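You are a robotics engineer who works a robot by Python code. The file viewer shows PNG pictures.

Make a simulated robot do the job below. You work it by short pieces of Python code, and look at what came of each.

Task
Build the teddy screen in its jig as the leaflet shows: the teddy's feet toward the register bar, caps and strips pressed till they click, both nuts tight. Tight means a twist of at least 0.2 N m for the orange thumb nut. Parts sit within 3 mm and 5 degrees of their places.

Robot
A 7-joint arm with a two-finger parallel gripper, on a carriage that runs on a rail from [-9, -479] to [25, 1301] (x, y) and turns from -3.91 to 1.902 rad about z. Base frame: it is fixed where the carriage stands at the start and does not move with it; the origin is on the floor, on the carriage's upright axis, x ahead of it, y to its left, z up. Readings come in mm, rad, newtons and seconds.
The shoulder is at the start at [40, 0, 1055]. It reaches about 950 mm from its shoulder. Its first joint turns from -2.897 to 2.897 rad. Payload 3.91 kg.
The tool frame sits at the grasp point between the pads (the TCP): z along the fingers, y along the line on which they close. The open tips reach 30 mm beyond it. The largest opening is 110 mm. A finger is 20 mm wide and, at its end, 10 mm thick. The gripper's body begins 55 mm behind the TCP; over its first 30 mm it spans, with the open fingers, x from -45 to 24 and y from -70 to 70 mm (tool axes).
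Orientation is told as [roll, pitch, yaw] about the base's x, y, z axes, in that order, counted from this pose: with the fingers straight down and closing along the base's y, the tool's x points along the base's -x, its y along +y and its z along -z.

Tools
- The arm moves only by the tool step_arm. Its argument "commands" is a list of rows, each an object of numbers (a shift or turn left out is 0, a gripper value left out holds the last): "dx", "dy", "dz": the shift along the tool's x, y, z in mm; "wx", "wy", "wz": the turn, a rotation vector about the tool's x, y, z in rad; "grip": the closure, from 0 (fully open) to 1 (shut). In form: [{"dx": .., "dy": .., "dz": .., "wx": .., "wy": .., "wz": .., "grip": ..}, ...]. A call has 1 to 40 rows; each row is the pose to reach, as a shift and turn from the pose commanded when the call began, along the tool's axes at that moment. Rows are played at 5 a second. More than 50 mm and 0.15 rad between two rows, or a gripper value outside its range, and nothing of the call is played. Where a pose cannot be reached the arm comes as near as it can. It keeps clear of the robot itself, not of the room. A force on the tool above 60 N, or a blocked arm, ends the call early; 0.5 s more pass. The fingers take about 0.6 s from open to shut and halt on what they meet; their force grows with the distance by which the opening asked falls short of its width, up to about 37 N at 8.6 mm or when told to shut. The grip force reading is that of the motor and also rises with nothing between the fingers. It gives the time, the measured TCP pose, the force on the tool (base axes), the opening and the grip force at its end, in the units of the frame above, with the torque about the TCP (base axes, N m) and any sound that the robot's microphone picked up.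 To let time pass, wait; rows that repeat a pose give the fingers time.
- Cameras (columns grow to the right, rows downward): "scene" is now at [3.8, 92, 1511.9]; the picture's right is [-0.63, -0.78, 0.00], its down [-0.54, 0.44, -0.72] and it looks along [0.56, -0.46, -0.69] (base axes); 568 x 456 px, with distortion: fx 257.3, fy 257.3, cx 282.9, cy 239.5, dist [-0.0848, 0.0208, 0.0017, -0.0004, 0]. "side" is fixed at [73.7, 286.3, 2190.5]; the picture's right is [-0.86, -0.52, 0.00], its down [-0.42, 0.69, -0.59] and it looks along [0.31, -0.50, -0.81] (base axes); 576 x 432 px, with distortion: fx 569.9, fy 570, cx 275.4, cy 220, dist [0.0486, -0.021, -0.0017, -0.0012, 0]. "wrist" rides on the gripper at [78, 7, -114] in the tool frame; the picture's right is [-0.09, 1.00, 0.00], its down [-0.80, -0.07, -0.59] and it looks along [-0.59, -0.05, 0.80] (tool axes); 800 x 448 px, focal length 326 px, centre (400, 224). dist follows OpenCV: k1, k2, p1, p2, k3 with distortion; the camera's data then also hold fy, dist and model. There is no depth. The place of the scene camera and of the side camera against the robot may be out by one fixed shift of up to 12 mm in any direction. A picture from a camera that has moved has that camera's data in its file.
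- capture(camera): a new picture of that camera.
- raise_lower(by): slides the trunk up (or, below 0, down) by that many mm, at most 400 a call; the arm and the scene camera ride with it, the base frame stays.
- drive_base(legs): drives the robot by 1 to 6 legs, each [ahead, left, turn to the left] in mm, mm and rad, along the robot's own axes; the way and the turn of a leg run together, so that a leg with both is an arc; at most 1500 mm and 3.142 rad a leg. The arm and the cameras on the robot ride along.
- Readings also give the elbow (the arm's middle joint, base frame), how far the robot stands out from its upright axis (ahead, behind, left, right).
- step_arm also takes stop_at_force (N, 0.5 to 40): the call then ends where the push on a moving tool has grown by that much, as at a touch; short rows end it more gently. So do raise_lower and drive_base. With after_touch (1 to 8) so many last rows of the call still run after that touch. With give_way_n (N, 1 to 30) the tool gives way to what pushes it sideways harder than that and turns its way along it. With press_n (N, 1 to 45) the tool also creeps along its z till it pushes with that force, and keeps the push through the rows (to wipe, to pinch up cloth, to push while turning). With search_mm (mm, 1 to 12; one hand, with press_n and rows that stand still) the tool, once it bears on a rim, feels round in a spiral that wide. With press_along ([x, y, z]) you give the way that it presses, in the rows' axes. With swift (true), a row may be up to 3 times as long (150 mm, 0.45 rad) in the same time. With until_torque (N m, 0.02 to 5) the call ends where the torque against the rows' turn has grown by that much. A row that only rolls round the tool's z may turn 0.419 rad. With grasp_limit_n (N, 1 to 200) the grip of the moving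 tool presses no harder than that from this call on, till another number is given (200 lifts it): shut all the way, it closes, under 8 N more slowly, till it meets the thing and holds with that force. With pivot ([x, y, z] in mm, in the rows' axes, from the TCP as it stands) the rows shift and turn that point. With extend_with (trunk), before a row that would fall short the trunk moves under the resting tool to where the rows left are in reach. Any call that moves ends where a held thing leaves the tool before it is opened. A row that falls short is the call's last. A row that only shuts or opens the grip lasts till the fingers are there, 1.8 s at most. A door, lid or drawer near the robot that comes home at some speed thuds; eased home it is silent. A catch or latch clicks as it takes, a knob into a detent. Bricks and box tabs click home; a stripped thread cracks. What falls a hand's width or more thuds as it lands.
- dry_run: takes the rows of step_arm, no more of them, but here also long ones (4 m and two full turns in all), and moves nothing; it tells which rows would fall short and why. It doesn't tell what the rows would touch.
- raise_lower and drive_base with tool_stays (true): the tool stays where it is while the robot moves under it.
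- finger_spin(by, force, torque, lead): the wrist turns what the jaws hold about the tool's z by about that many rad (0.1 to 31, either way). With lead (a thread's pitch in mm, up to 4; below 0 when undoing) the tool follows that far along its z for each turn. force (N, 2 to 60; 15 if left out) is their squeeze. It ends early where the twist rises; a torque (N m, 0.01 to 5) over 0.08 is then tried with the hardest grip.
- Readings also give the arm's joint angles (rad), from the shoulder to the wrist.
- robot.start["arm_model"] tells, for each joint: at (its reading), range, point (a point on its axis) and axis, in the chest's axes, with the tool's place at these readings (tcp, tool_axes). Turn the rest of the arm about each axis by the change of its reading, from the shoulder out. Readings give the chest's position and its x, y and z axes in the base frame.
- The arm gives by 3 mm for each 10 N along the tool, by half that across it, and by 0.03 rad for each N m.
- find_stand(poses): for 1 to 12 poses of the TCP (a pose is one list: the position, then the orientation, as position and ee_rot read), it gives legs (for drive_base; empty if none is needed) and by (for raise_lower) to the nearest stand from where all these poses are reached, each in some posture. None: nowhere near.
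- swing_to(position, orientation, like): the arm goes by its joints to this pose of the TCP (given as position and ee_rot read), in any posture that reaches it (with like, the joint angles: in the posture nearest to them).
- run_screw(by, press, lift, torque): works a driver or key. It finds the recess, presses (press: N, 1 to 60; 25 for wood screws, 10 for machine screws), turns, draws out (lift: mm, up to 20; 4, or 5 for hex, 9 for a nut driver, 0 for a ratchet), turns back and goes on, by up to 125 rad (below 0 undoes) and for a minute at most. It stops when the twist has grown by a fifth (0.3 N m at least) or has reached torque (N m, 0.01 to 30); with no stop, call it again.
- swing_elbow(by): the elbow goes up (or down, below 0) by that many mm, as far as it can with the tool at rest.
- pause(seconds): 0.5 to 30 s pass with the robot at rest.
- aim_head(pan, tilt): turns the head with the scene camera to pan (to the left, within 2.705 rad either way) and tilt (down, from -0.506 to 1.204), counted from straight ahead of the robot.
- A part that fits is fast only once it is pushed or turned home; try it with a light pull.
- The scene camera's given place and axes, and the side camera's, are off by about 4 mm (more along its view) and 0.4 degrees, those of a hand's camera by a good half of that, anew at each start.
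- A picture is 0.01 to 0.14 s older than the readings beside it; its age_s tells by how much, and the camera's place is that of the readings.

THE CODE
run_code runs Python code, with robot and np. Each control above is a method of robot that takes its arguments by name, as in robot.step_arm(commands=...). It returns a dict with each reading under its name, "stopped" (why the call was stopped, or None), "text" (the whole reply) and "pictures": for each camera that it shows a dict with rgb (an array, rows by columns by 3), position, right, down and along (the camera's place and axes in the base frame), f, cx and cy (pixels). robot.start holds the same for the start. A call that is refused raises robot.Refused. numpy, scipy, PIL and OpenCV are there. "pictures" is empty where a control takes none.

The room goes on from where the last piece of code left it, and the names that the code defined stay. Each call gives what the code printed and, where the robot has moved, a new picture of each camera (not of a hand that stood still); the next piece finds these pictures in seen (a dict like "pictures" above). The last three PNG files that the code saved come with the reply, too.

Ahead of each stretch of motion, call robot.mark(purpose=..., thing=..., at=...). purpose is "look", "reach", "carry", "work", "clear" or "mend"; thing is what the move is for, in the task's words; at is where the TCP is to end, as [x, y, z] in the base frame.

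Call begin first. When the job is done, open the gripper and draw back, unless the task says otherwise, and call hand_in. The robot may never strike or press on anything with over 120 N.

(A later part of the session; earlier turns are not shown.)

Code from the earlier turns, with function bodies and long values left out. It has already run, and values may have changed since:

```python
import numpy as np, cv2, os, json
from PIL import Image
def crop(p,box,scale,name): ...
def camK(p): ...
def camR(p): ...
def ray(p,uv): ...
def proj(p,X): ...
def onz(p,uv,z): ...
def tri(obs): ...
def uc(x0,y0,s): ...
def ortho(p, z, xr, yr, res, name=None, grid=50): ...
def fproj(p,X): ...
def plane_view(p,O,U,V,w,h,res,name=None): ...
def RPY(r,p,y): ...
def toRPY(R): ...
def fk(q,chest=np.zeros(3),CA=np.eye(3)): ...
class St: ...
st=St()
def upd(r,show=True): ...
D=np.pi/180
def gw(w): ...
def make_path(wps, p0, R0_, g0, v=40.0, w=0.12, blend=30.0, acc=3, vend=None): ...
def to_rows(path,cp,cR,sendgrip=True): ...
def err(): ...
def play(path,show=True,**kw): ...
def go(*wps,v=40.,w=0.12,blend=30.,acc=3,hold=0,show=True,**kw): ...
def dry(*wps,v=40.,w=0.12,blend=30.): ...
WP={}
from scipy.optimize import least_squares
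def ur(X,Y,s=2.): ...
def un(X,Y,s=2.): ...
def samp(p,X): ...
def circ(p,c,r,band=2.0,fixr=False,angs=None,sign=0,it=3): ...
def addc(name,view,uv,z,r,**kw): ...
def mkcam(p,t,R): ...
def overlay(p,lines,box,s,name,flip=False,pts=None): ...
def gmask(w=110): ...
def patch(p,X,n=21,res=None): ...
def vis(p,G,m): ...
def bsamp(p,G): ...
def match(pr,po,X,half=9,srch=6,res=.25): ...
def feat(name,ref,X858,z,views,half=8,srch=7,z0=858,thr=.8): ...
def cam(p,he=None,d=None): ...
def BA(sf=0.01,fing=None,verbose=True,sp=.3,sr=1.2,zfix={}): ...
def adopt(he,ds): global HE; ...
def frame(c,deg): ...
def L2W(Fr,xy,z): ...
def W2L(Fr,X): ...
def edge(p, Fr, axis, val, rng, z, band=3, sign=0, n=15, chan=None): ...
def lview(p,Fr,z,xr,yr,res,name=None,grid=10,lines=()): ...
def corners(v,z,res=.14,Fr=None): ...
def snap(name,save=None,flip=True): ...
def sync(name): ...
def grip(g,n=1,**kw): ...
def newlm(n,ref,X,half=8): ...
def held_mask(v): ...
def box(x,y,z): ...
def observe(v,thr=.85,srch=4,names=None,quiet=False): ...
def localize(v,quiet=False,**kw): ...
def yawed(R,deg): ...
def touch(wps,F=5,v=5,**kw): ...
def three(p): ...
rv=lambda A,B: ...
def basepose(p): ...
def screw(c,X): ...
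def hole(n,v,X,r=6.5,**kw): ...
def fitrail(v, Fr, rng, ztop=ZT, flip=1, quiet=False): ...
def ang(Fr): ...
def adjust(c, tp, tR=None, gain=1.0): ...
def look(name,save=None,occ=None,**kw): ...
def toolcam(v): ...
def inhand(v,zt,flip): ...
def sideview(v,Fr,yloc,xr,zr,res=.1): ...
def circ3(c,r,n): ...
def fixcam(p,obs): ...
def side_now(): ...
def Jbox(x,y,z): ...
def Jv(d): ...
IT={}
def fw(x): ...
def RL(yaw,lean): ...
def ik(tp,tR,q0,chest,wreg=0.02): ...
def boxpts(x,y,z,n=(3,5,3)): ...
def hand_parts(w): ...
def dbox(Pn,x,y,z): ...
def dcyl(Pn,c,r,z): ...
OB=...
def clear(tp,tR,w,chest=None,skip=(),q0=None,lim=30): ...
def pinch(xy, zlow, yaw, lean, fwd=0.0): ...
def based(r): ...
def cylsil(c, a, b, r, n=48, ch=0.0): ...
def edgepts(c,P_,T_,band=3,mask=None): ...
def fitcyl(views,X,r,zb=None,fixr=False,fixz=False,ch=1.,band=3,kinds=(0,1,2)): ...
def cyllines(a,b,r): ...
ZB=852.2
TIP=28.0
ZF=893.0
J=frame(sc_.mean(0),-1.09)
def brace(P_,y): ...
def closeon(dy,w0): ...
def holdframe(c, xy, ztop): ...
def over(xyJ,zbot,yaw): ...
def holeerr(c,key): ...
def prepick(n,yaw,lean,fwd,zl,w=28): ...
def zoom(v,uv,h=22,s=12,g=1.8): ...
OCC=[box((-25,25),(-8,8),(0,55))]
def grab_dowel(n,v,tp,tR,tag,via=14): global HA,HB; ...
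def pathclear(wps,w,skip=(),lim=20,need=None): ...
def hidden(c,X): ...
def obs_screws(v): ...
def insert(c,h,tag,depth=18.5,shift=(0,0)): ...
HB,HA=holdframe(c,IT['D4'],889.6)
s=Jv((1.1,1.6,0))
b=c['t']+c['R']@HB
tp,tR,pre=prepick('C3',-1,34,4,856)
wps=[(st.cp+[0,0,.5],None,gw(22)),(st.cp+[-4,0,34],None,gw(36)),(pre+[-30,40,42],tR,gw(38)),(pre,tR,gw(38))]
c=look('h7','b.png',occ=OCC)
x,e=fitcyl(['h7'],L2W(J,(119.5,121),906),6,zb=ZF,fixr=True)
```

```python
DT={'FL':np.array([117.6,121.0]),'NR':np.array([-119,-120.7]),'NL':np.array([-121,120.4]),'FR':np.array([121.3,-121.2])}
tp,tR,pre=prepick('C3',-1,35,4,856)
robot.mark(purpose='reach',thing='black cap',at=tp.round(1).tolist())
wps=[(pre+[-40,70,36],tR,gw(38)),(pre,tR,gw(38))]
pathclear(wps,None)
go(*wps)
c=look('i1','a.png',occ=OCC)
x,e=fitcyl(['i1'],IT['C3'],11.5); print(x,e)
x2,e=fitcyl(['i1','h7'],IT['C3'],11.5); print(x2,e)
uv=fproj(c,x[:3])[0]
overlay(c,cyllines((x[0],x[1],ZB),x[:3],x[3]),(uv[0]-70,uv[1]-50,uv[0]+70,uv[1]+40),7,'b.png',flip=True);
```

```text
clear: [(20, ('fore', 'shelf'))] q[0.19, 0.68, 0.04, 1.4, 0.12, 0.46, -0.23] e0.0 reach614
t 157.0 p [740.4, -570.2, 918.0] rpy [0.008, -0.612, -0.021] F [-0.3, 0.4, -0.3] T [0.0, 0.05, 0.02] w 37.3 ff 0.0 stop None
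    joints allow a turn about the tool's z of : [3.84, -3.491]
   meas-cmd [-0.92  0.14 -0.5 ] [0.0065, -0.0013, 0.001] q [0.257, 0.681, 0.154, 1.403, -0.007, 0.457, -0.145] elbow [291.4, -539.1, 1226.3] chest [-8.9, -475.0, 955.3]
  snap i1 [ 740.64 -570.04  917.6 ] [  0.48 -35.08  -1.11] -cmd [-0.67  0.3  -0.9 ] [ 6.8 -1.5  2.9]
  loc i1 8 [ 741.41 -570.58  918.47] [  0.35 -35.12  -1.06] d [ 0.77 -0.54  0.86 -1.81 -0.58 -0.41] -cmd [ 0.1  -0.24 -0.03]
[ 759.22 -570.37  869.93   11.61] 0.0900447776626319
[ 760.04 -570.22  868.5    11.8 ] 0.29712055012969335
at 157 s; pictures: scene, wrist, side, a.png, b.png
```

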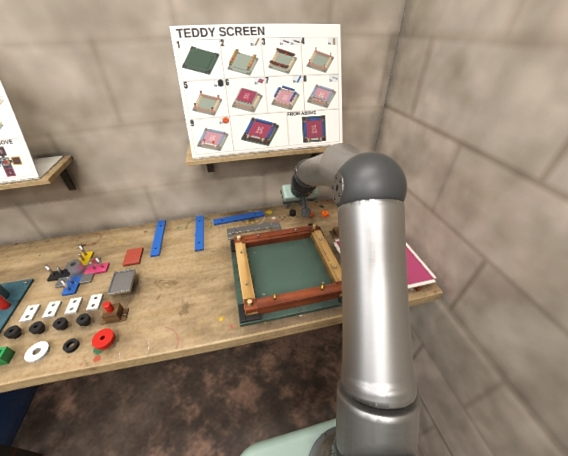

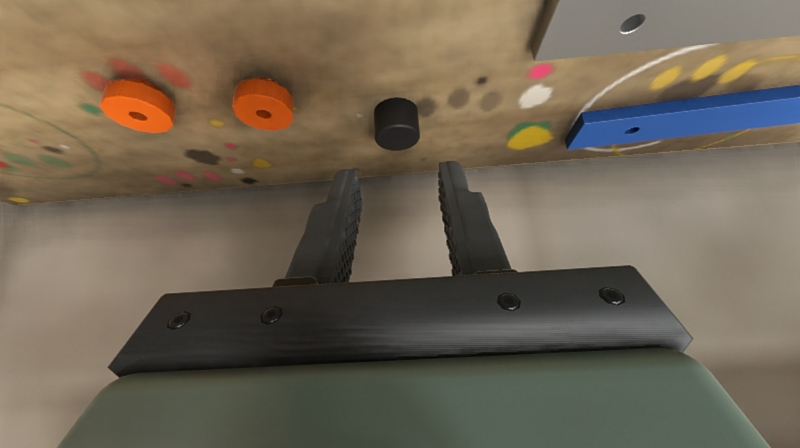

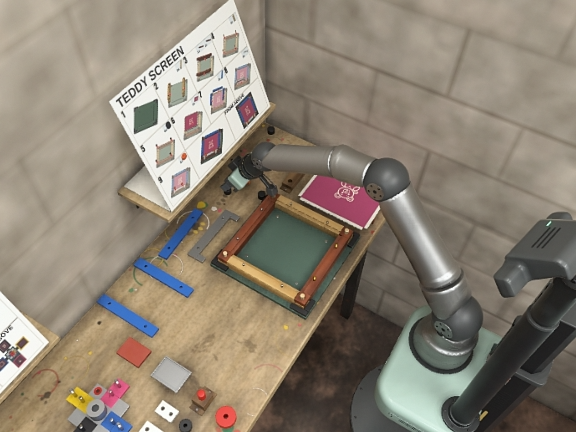

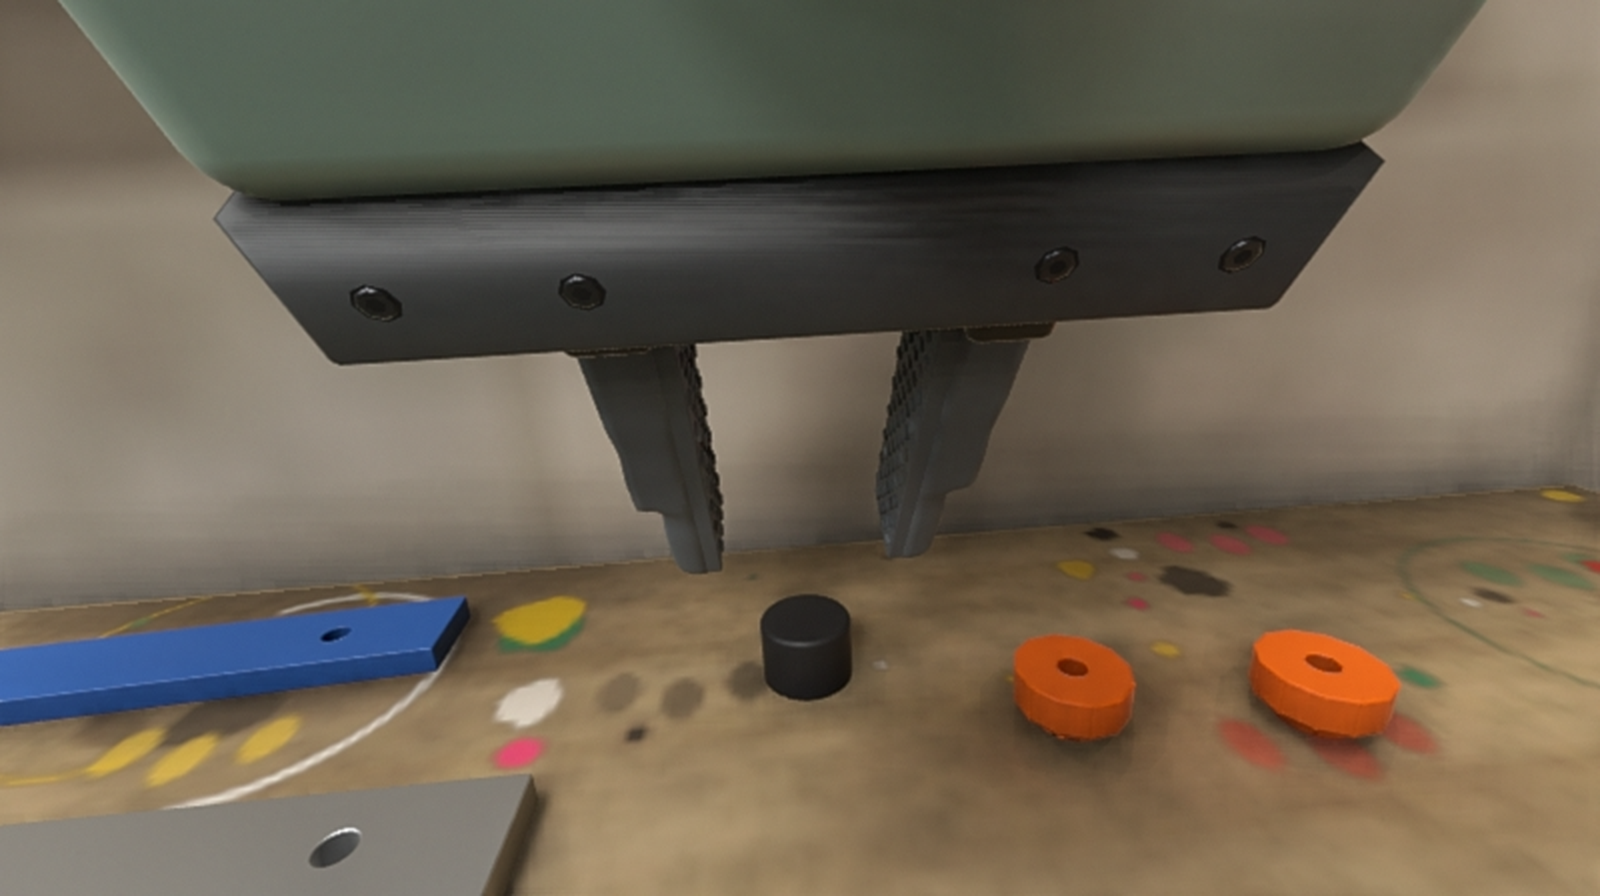

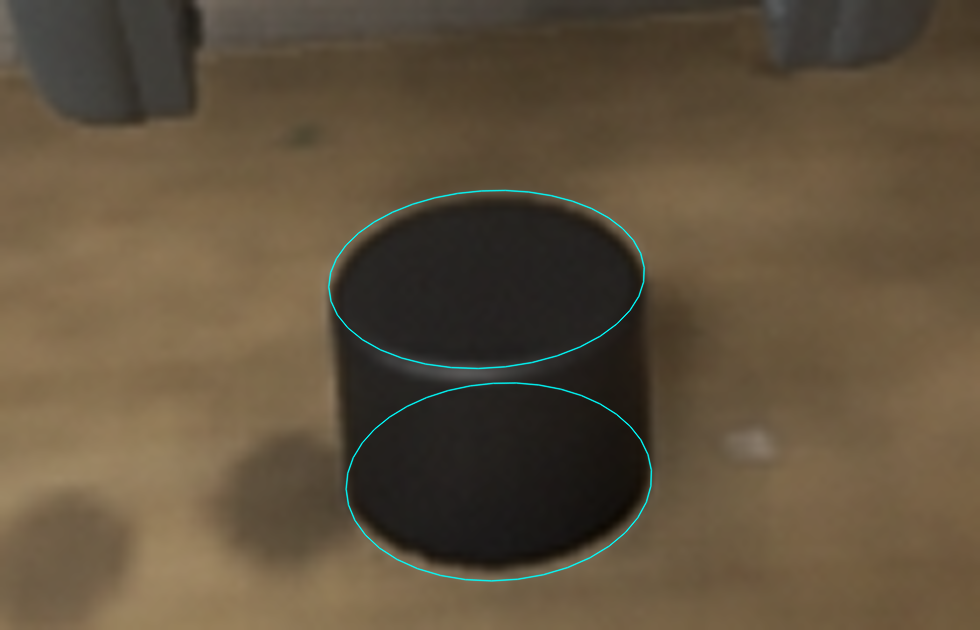

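```python
IT['C3']=np.array([759.5,-570.3,869.5])
tp,tR=pinch(IT['C3'],856,-1,35,4)
cp,cR=adjust(c,tp,tR)
go((st.cp+(cp-st.cp)*[.75,1,.45],cR),(cp,cR),v=20,blend=10,acc=2)
c=look('i2','a.png',occ=OCC)
x,e=fitcyl(['i2'],IT['C3'],11.5); print(x,e)
x2,e=fitcyl(['i1','i2'],IT['C3'],11.5); print(x2,e)
print('in tool',c['R'].T@(x2[:3]-c['t']), 'low corner',c['t']+c['R']@[10,0,TIP], toRPY(c['R'])/D)
```

```text
t 158.1 p [746.6, -569.4, 885.2] rpy [-0.003, -0.612, -0.011] F [-0.6, -0.5, -0.4] T [-0.03, -0.03, 0.01] w 37.3 ff 0.1 stop None
    joints allow a turn about the tool's z of : [3.84, -3.665]
   meas-cmd [-0.94  0.45  0.49] [0.0025, -0.0032, 0.0072] q [0.239, 0.735, 0.136, 1.403, -0.017, 0.405, -0.138] elbow [305.2, -536.9, 1211.7] chest [-8.8, -474.9, 955.3]
  snap i2 [ 747.31 -568.76  884.65] [ -0.13 -34.94  -0.74] -cmd [-0.22  1.09 -0.05] [ 3.2 -1.   5.8]
  loc i2 4 [ 748.5  -569.16  885.29] [ -0.14 -34.96  -0.74] d [ 1.19 -0.4   0.64 -0.23 -0.46 -0.11] -cmd [0.96 0.69 0.59]
[ 757.62 -570.03  870.09   11.4 ] 0.0006957106798791779
[ 759.14 -570.23  869.45   11.56] 0.10336219778536926
in tool [ 0.35 -0.88 19.09] low corner [ 756.35 -569.34  856.62] [ -0.14 -34.96  -0.74]
at 158 s; pictures: scene, wrist, side, a.png
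```

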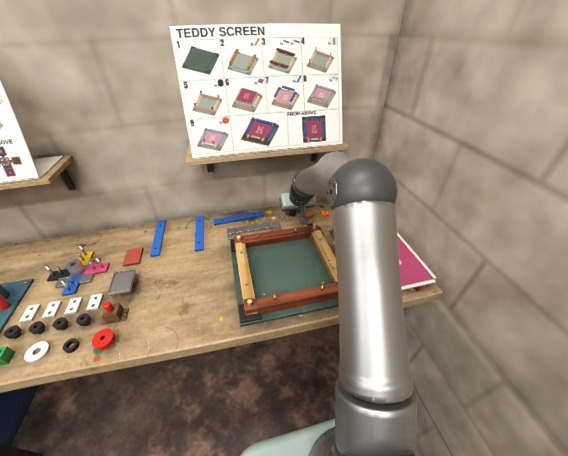

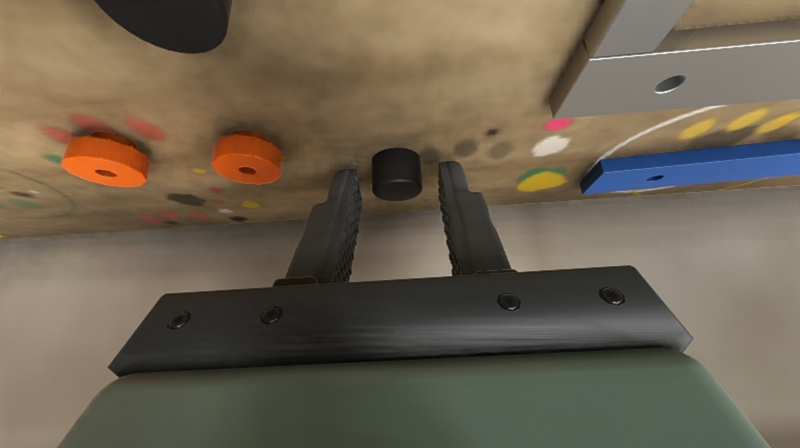

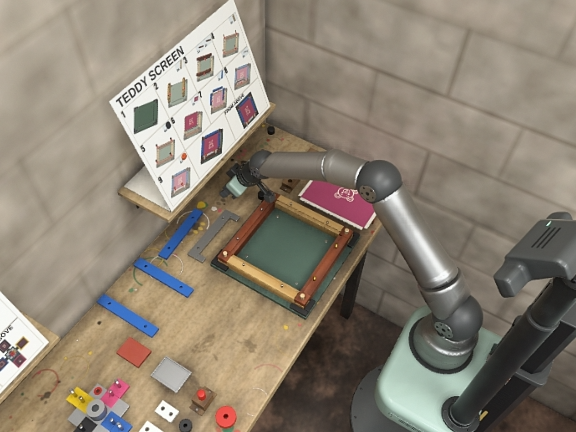

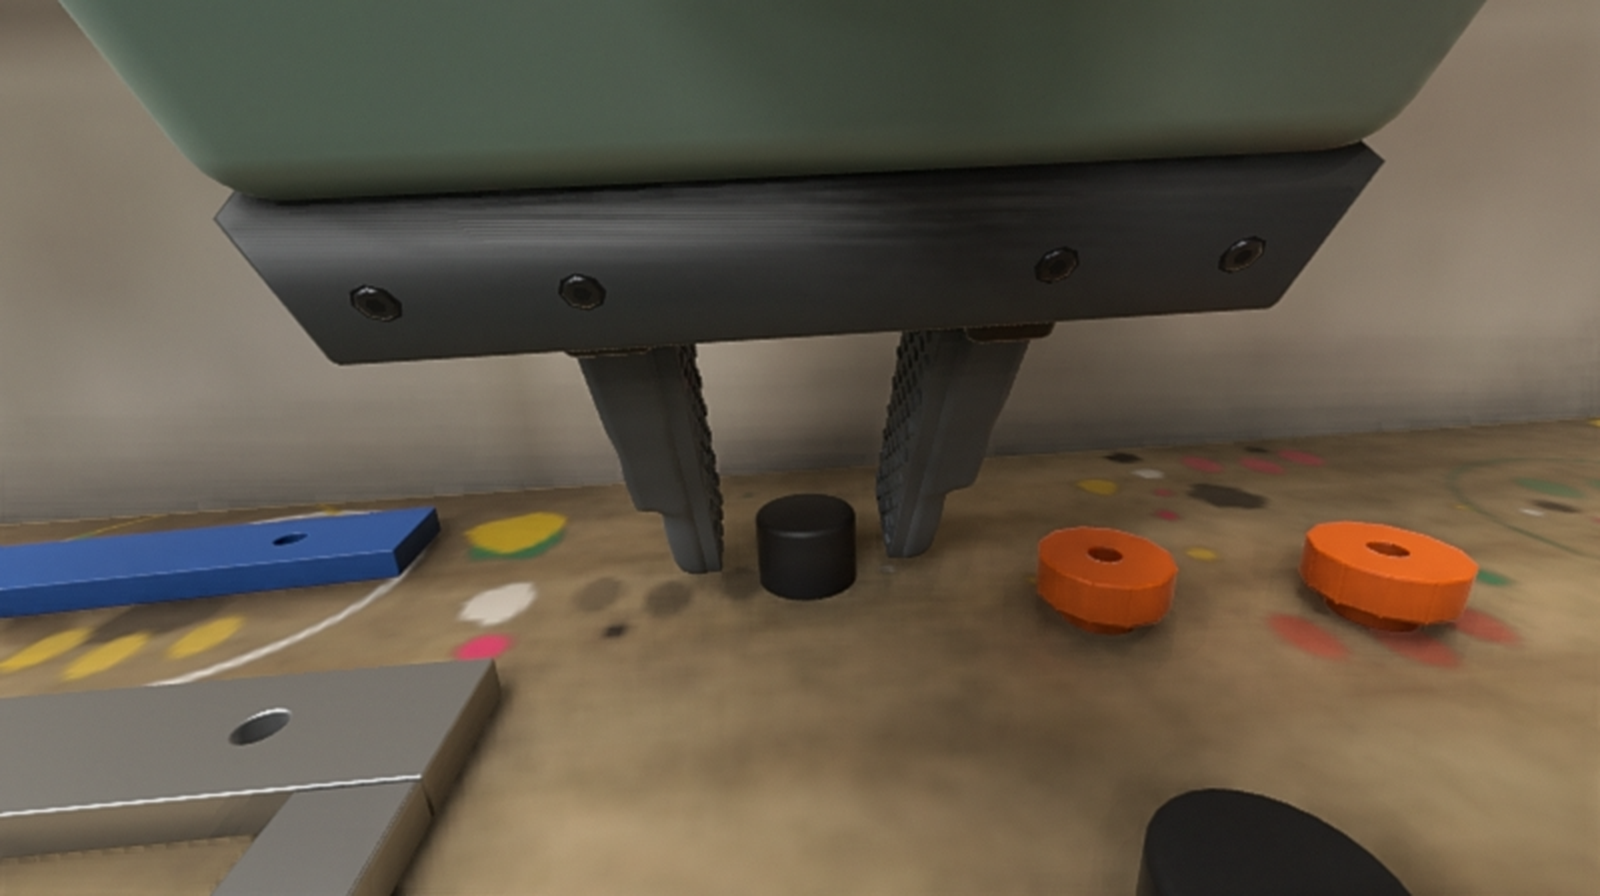

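```python
closeon(-.8,23)
c=look('i3','a.png',occ=OCC)
x3,e=fitcyl(['i3'],x2[:3],11.5,fixr=True,kinds=(0,1,2)); print(x3,e)
HB,HA=holdframe(c,x2,0)
uv=fproj(c,x2[:3])[0]
b=c['t']+c['R']@HB
overlay(c,cyllines(b,b+[0,0,17.3],11.5),(uv[0]-70,uv[1]-50,uv[0]+70,uv[1]+40),7,'b.png',flip=True);
```

```text
t 159.6 p [747.3, -570.2, 885.8] rpy [-0.003, -0.612, -0.011] F [-0.6, 0.2, 1.1] T [0.02, 0.02, 0.01] w 22.1 ff 36.8 stop None
    mean force : [0.0, -0.06, 0.21]
    joints allow a turn about the tool's z of : [3.84, -3.665]
   meas-cmd [-0.22  0.45  1.09] [0.0025, -0.0032, 0.0072] q [0.243, 0.735, 0.138, 1.403, -0.017, 0.405, -0.14] elbow [304.4, -538.0, 1212.5] chest [-8.9, -475.0, 955.3]
  snap i3 [ 746.94 -570.29  884.82] [ -0.15 -34.93  -0.75] -cmd [-0.58  0.36  0.11] [ 2.8 -0.9  5.3]
  loc i3 4 [ 748.07 -570.17  885.37] [ -0.15 -34.95  -0.75] d [ 1.13  0.13  0.55  0.08 -0.39  0.06] -cmd [0.55 0.48 0.66]
[ 759.14 -570.23  869.45   11.5 ] 0.0
bottom in tool [ 9.93  0.17 33.53] axis [-0.573, -0.002, -0.82]
at 160 s; pictures: scene, wrist, side, a.png, b.png
```

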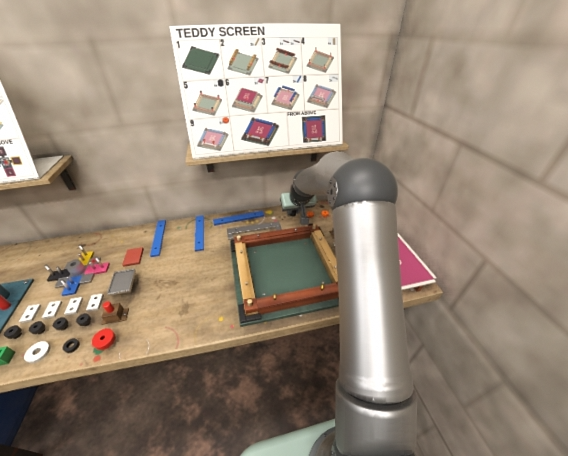

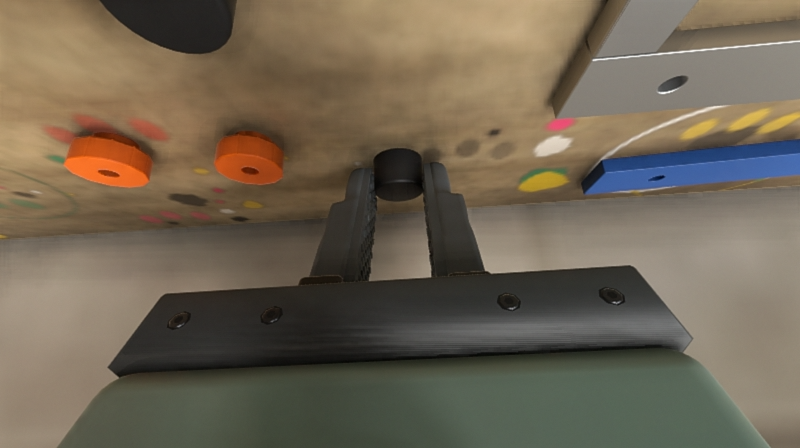

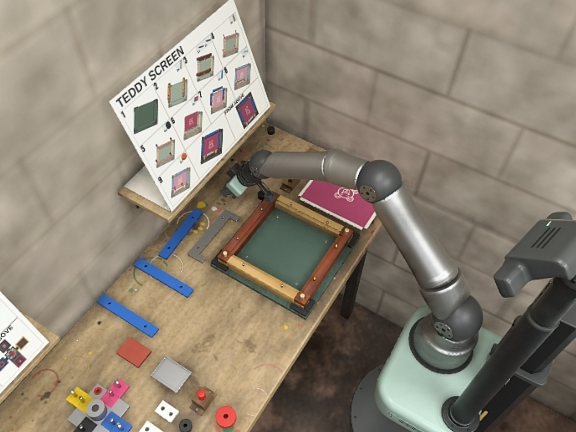

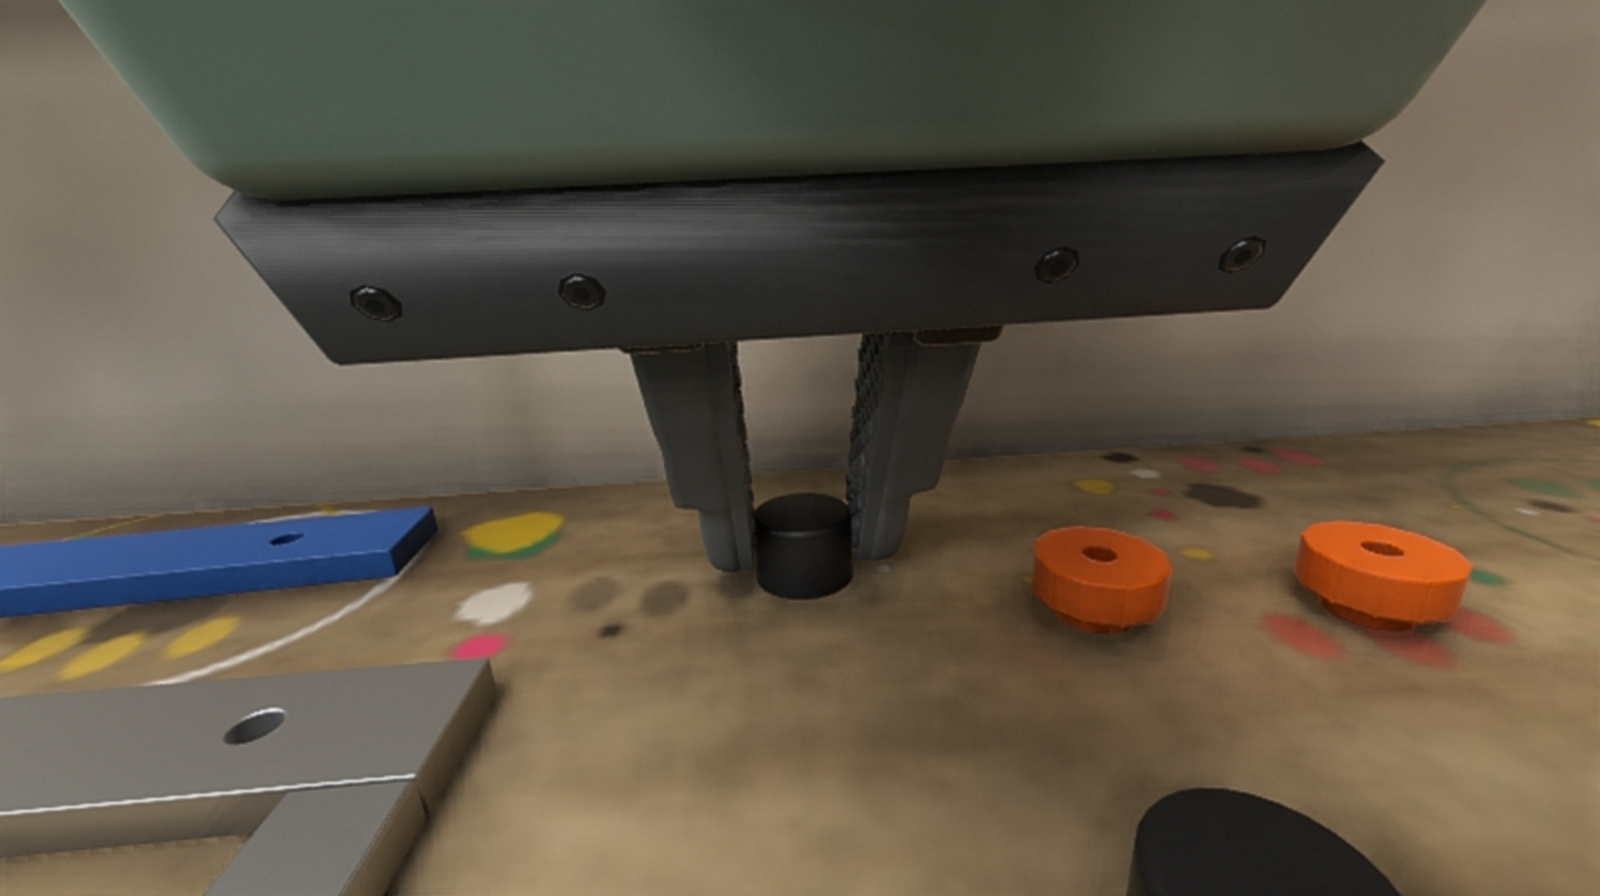

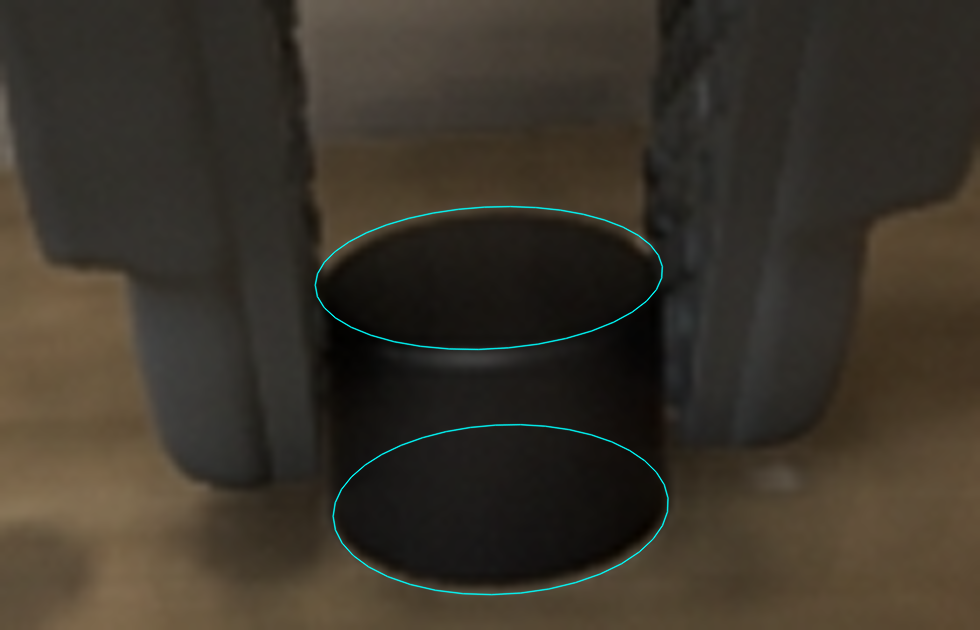

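```python
def views_of(X,maxd=420,after=None):
    out=[]
    for v in WP:
        try: c_=cam(v)
        except Exception: continue
        uv=fproj(c_,X)[0]; d=np.array(X)-c_['position']
        if d@c_['along']>0 and 15<uv[0]<785 and 12<uv[1]<436 and np.linalg.norm(d)<maxd and not held_mask(v)[int(uv[1]),int(uv[0])]:
            out.append((v,int(np.linalg.norm(d)),int(np.arctan2(d[1],d[0])/D),int(np.arctan2(-d[2],np.hypot(d[0],d[1]))/D)))
    return out
def sheet(views,lines,X,name,half=(32,26),s=4,cols=6):
    ims=[]
    for v in views:
        c_=cam(v); uv=fproj(c_,X)[0]
        q=dict(c_); pad=60; q['rgb']=cv2.copyMakeBorder(c_['rgb'],pad,pad,pad,pad,cv2.BORDER_CONSTANT); q['cx']=c_['cx']+pad; q['cy']=c_['cy']+pad
        u0,v0=int(uv[0])+pad,int(uv[1])+pad
        im=overlay(q,lines,(u0-half[0],v0-half[1],u0+half[0],v0+half[1]),s,None,flip=True).copy(); cv2.putText(im,v,(4,14),0,.5,(255,255,0),1); ims.append(im)
    while len(ims)%cols: ims.append(np.zeros_like(ims[0]))
    Image.fromarray(np.vstack([np.hstack(ims[i:i+cols]) for i in range(0,len(ims),cols)])).save(name)
vs=views_of([759.5,-570.3,862]); print(vs)
sheet([v[0] for v in vs],cyllines((759.5,-570.3,ZB),(759.5,-570.3,869.5),11.5),[759.5,-570.3,862],'a.png')
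```

```text
[('a8', 376, 3, 25), ('a9', 380, 3, 25), ('a10', 375, 3, 24), ('a11', 373, 3, 23), ('g6', 296, -1, 18), ('i1', 178, -3, 34), ('i2', 155, -4, 26), ('i3', 155, -3, 26)]
at 160 s; pictures: a.png
```

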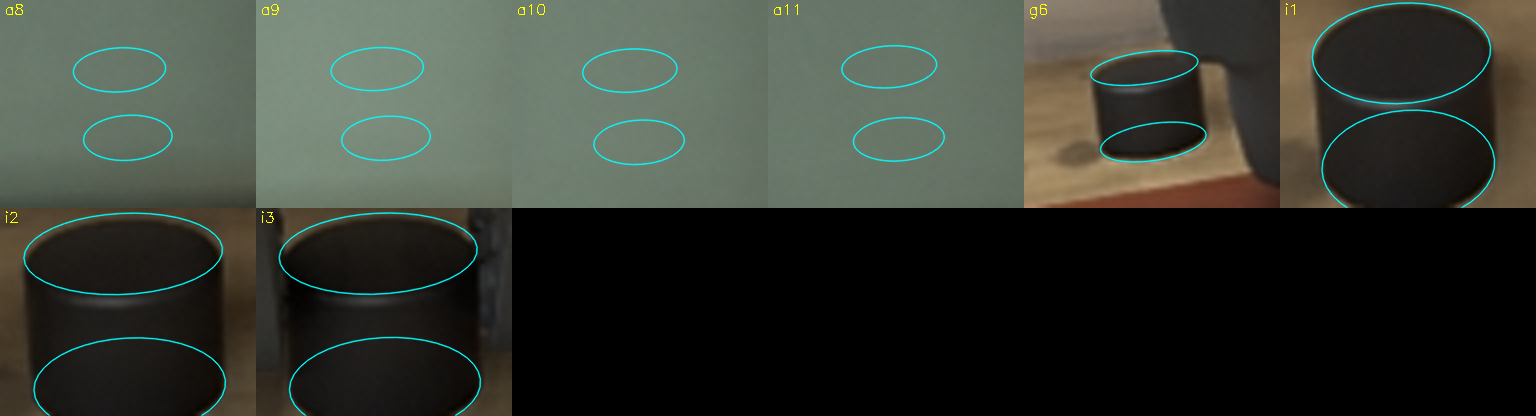

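```python
def views_of(X,maxd=420,mask=False):
    out=[]
    for v in WP:
        try: c_=cam(v)
        except Exception: continue
        uv=fproj(c_,X)[0]; d=np.array(X)-c_['position']
        if d@c_['along']>0 and 15<uv[0]<785 and 12<uv[1]<265 and np.linalg.norm(d)<maxd and not (mask and held_mask(v)[int(uv[1]),int(uv[0])]):
            out.append((v,int(np.linalg.norm(d)),int(np.arctan2(d[1],d[0])/D),int(np.arctan2(-d[2],np.hypot(d[0],d[1]))/D)))
    return out
vs=views_of([759.5,-570.3,862]); print(vs)
sheet([v[0] for v in vs],cyllines((759.5,-570.3,ZB),(759.5,-570.3,869.5),11.5),[759.5,-570.3,862],'a.png',half=(36,32),s=3,cols=7)
```

```text
[('b1', 398, -2, 44), ('e3', 346, 32, 36), ('g2a', 167, 35, 25), ('g2b', 167, 35, 25), ('g3', 312, -1, 25), ('g4a', 306, 0, 23), ('g4b', 298, -1, 19), ('g5', 297, -1, 18), ('g6', 296, -1, 18), ('h1', 143, 22, 32), ('h2a', 117, 27, 32), ('h2b', 117, 27, 32), ('h3', 366, -33, 20), ('h4a', 360, -33, 17), ('h4b', 356, -33, 14), ('h5', 355, -33, 13), ('h6', 355, -33, 13), ('h7', 368, -33, 19), ('i1', 178, -3, 34), ('i2', 155, -4, 26), ('i3', 155, -3, 26)]
at 160 s; pictures: a.png
```

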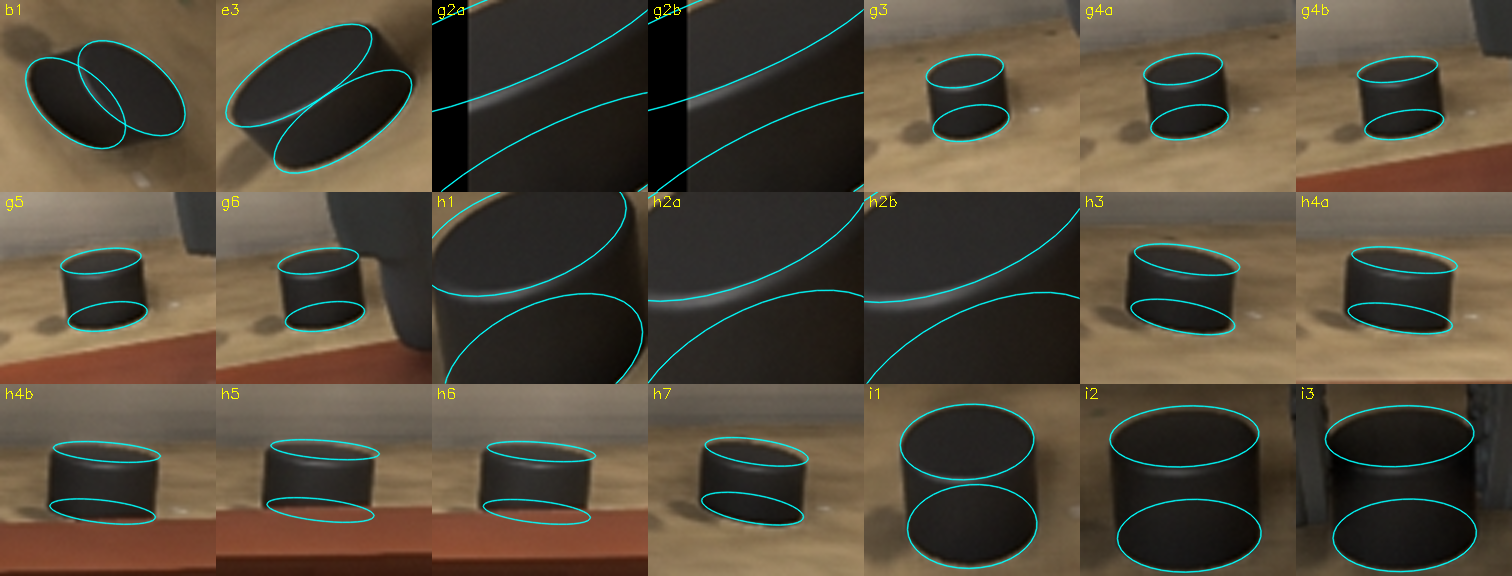

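```python
for vs,k in [(['h1','h2a','e3','h7','h3','i1','i2','b1'],(0,)),(['h1','h2a','i1','i2'],(0,)),(['h1','h2a','e3','i1','i2','b1'],(0,1,2))]:
    for ch in (1.,0.3):
        x,e=fitcyl(vs,(759.5,-570.3,869.5),11.5,fixz=(k==(0,)),kinds=k,ch=ch); print(vs,k,ch,x,round(e,3))
for v in ['h1','h2a','i1','i2','h7']: print(v,WP[v]['d'])
```

```text
['h1', 'h2a', 'e3', 'h7', 'h3', 'i1', 'i2', 'b1'] (0,) 1.0 [ 760.95 -570.4   869.5    11.74] 0.007
['h1', 'h2a', 'e3', 'h7', 'h3', 'i1', 'i2', 'b1'] (0,) 0.3 [ 760.95 -570.4   869.5    11.74] 0.007
['h1', 'h2a', 'i1', 'i2'] (0,) 1.0 [ 761.1  -570.39  869.5    11.77] 0.006
['h1', 'h2a', 'i1', 'i2'] (0,) 0.3 [ 761.1  -570.39  869.5    11.77] 0.006
['h1', 'h2a', 'e3', 'i1', 'i2', 'b1'] (0, 1, 2) 1.0 [ 760.44 -570.61  869.12   11.73] 0.29
['h1', 'h2a', 'e3', 'i1', 'i2', 'b1'] (0, 1, 2) 0.3 [ 760.49 -570.59  868.49   11.72] 0.203
h1 [-0.01 -0.24  0.7  -1.11 -0.14 -2.46]
h2a [ 0.66  0.08  1.04 -1.22 -0.22  0.02]
i1 [ 0.77 -0.54  0.86 -1.81 -0.58 -0.41]
i2 [ 1.19 -0.4   0.64 -0.23 -0.46 -0.11]
h7 [ 0.31  0.28  0.64 -0.32 -1.26  0.78]
at 160 s; pictures: none, as the robot has not moved
```

```python
for vs in (['i1'],['i2'],['i1','i2']):
    x,e=fitcyl(vs,(760.5,-570.4,868.6),11.75,fixr=True,ch=.3); print(vs,x,e)
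HB,HA=holdframe(c,(760.5,-570.3),0)
OB.pop('C3')
OCC0=OCC
print(OCC)
tp,tR=over(DT['FL'],906+12,5)
print(tp)
robot.mark(purpose='carry',thing='black cap',at=(tp-[0,0,25]).round(1).tolist())
wps=[(st.cp+[-8,0,38],None),(tp+[50,-75,6],RL(2,35)),(tp,tR)]
pathclear(wps,22)
go(*wps)
c=look('i4','a.png',occ=OCC)
b=c['t']+c['R']@HB; print('cap bottom',W2L(J,b),b[2],c['R']@HA)
for vs in (['i4'],['i4','h7']):
    x,e=fitcyl(vs,L2W(J,DT['FL'],906),6,zb=ZF,fixr=True,fixz=True); print(vs,W2L(J,x[:3]),x[2],e)
uv=fproj(c,b)[0]
overlay(c,cyllines(b,b+[0,0,16.4],11.75)+cyllines((x[0],x[1],ZF),x[:3],6),(uv[0]-70,uv[1]-70,uv[0]+70,uv[1]+50),7,'b.png',flip=True);
```

```text
['i1'] [ 760.25 -570.44  868.35   11.75] 0.08735800924787085
['i2'] [ 760.97 -570.26  867.86   11.75] 0.043641976678907075
['i1', 'i2'] [ 760.28 -570.33  868.12   11.75] 0.10249015965514646
bottom in tool [ 8.81  0.12 34.31] axis [-0.573, -0.002, -0.82]
[[(-25, -8, 0), (-25, -8, 55), (-25, 8, 0), (-25, 8, 55), (25, -8, 0), (25, -8, 55), (25, 8, 0), (25, 8, 55)]]
[ 608.13 -360.88  951.17]
clear: [(16, ('fing', 'bench')), (17, ('fing', 'dFL'))] q[-0.15, 0.33, 0.08, 1.87, -0.32, 0.34, 0.4] e0.0 reach499
t 161.9 p [607.8, -362.1, 952.6] rpy [0.008, -0.613, 0.082] F [-0.4, -0.6, 0.0] T [0.03, 0.0, -0.03] w 22.1 ff 36.8 stop None
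    joints allow a turn about the tool's z of : [3.84, -4.014]
   meas-cmd [-0.33 -1.22  1.43] [0.0068, -0.0024, -0.0007] q [-0.25, 0.33, -0.04, 1.874, -0.176, 0.333, 0.283] elbow [185.8, -440.7, 1301.8] chest [-8.9, -474.8, 955.3]
  snap i4 [ 608.26 -362.14  952.49] [  0.47 -35.13   4.62] -cmd [ 0.13 -1.26  1.32] [ 6.9 -2.5 -1.9]
  loc i4 4 [ 608.32 -362.12  952.48] [  0.45 -35.13   4.65] d [ 0.06  0.02 -0.01 -0.3  -0.02  0.34] -cmd [ 0.19 -1.24  1.31]
cap bottom [117.9  119.97] 919.3480099944297 [-0.   -0.01  1.  ]
['i4'] [118.73 120.88] 906.0 0.0
['i4', 'h7'] [118.03 121.09] 905.9999999994448 0.0
at 162 s; pictures: scene, wrist, side, a.png, b.png
```

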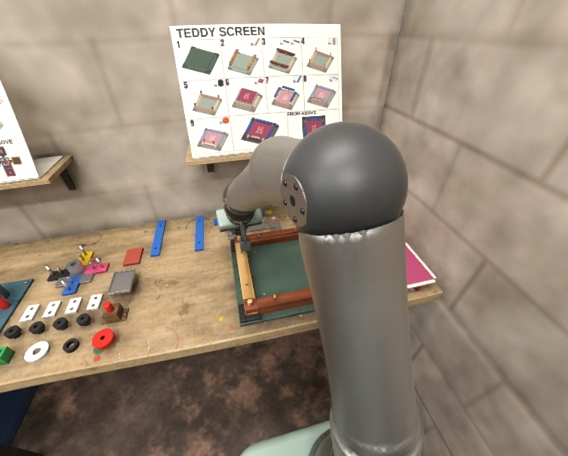

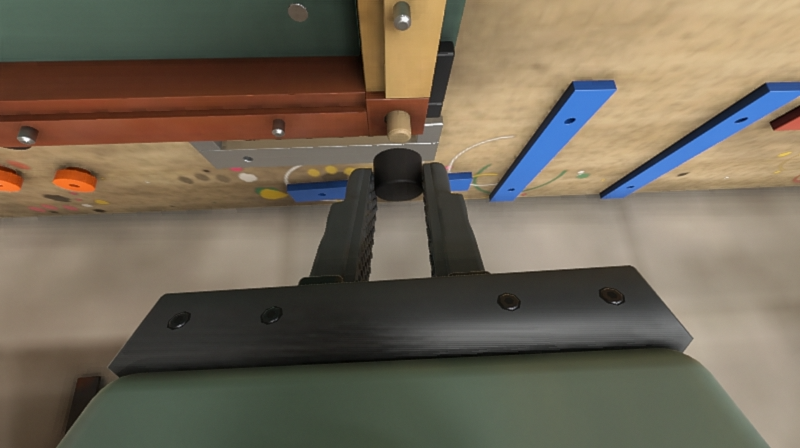

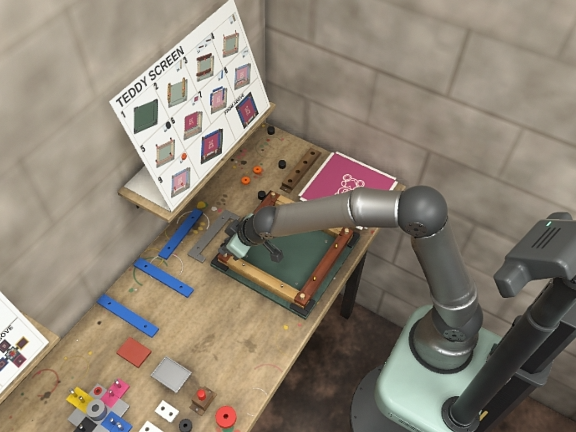

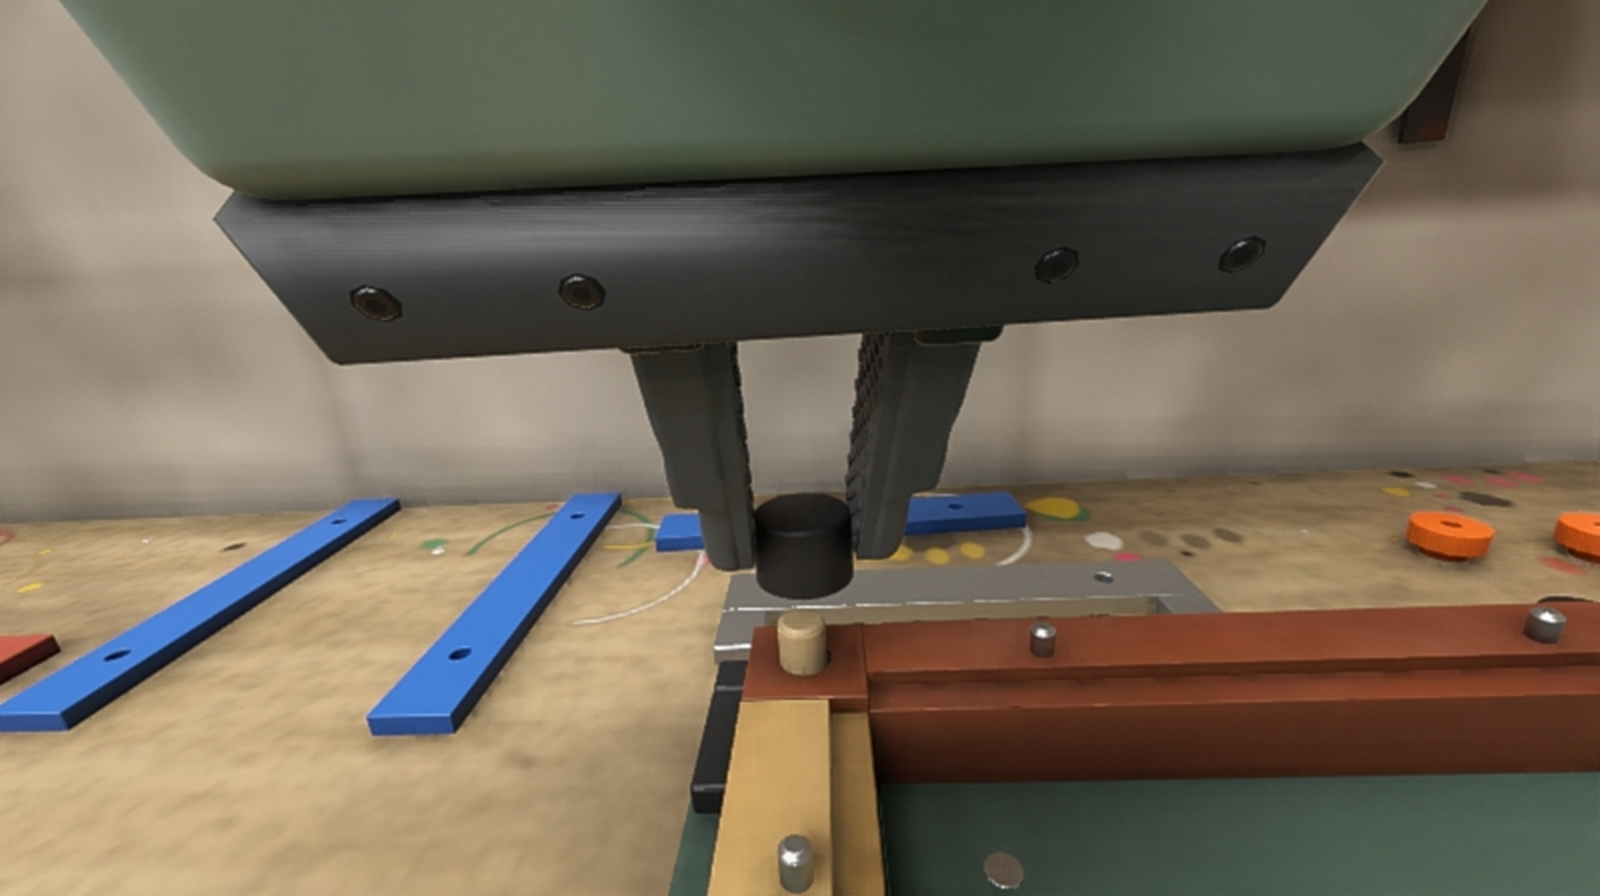

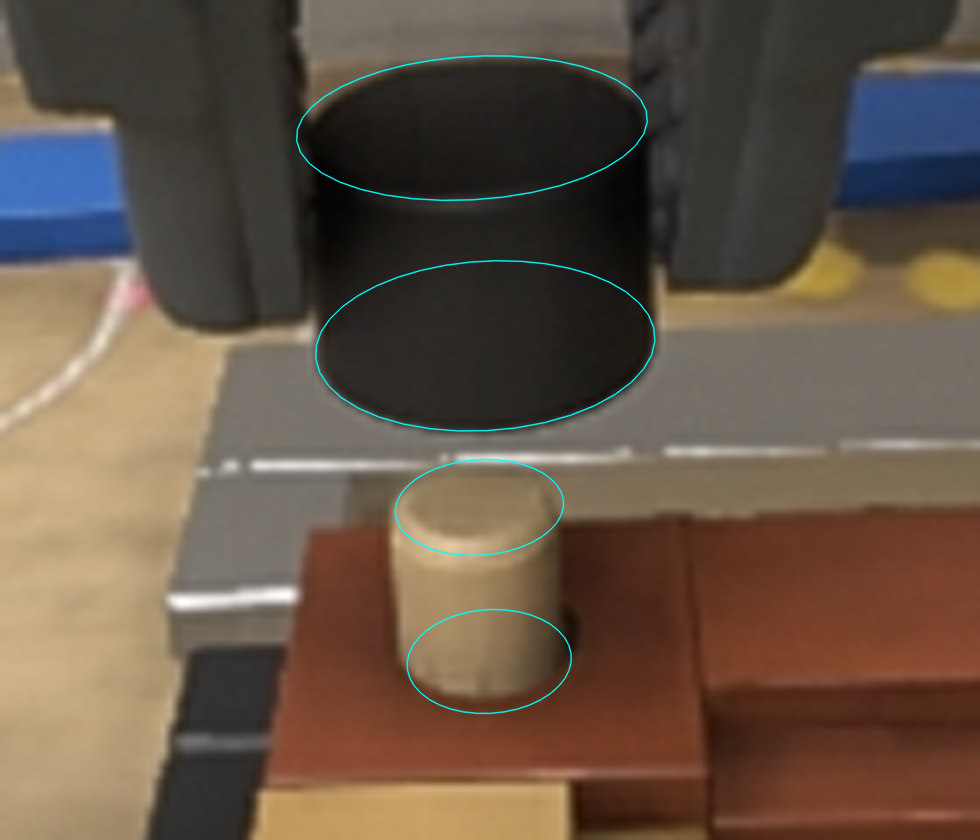

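```python
for k in ['FR','NR','NL','FL']:
    X=L2W(J,DT[k],900); print(k,views_of(X,330))
def fit_top(views,X,r=6,ch=1.,fixz=False,fixr=True,usemask=False,L=12,band=2.5):
    x=np.array([X[0],X[1],X[2],r],float); x0=x.copy(); cs=[cam(v) for v in views]
    for it in range(4):
        E=[]
        for c_,v in zip(cs,views):
            P_,T_,kd=cylsil(c_,(x[0],x[1],x[2]-L),x[:3],x[3],ch=ch); e,nr,w=edgepts(c_,P_,T_,band if it<2 else 1.3,held_mask(v) if usemask else None); E.append((e,nr,w*(kd!=1)))
        def f(y):
            o=[((fproj(c_,cylsil(c_,(y[0],y[1],y[2]-L),y[:3],y[3],ch=ch)[0])-e)*nr).sum(1)*w for c_,(e,nr,w) in zip(cs,E)]
            return np.concatenate(o+[[(y[3]-x0[3])*(50 if fixr else .01),(y[2]-x0[2])*(50 if fixz else .01)]])
        s=least_squares(f,x,loss='soft_l1',f_scale=.3); x=s.x
    return x,np.median(np.abs(s.fun[s.fun!=0]))
X=L2W(J,DT['FR'],906)
vs=[v[0] for v in views_of(X,330)]
vs=vs[vs.index('g6'):] if 'g6' in vs else vs
sheet(vs,cyllines((X[0],X[1],ZF),X,6),X-[0,0,6],'a.png',half=(30,28),s=4,cols=6)
```

```text
FR [('e2', 307, 1, 38), ('g3', 176, -15, 32), ('g4a', 168, -13, 29), ('g4b', 157, -14, 21), ('g5', 156, -14, 21), ('g6', 156, -14, 21)]
NR [('e7', 184, -23, 45), ('e8', 175, -25, 42), ('e9', 157, -25, 36), ('e10', 157, -25, 36)]
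NL [('a1', 303, 27, 78), ('a2', 233, -61, 70), ('b1', 327, 114, 47), ('d2', 222, -81, 82), ('f3', 182, 3, 46), ('f4', 174, 2, 42), ('f5', 158, 2, 36), ('f6', 158, 2, 36)]
FL [('a6', 200, -35, 42), ('d2', 329, -7, 41), ('h3', 173, 8, 31), ('h4a', 166, 8, 25), ('h4b', 159, 7, 18), ('h5', 156, 7, 17), ('h6', 156, 7, 17), ('h7', 175, 7, 28), ('i4', 171, 2, 34)]
at 162 s; pictures: a.png
```

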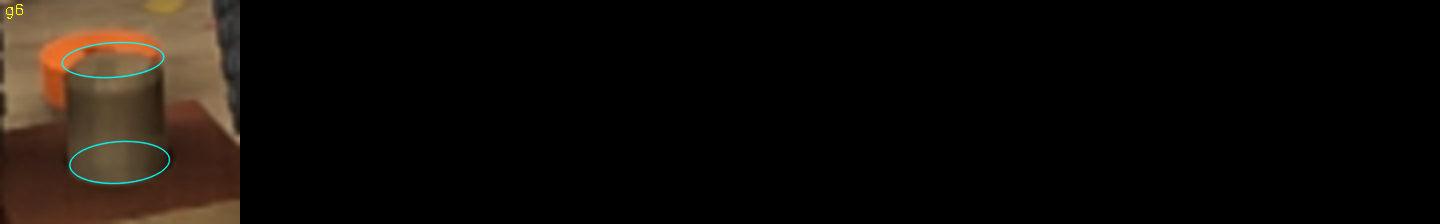

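```python
X=L2W(J,(119.5,121.2),905.3)
for vs in (['h6','h7','i4'],['h7','i4'],['h6','i4']):
    x,e=fit_top(vs,X,fixr=False); print(vs,W2L(J,x[:3]),x[2:],e)
for v in ['h6','h7','i4']:
    x,e=fit_top([v],X,fixz=True); print(v,W2L(J,x[:3]),x[2:],e)
x,e=fit_top(['h6','h7','i4'],X)
sheet(['h6','h7','i4'],cyllines((x[0],x[1],ZF),x[:3]-[0,0,1],6)+[circ3(x[:3],5,np.array([0,0,1.]))],x[:3]-[0,0,6],'a.png',half=(30,32),s=8,cols=3)
```

```text
['h6', 'h7', 'i4'] [119.36 121.6 ] [905.74   5.83] 0.2914258554417025
['h7', 'i4'] [123.93 122.14] [902.82   6.  ] 0.2000074088046769
['h6', 'i4'] [119.61 121.66] [905.76   5.92] 0.1779615421321758
h6 [121.44 121.89] [905.3   6. ] 0.0994901241667777
h7 [118.8  121.21] [905.3   6. ] 0.10770547044192738
i4 [120.15 121.74] [905.3   6. ] 0.18375432044488482
at 162 s; pictures: a.png
```

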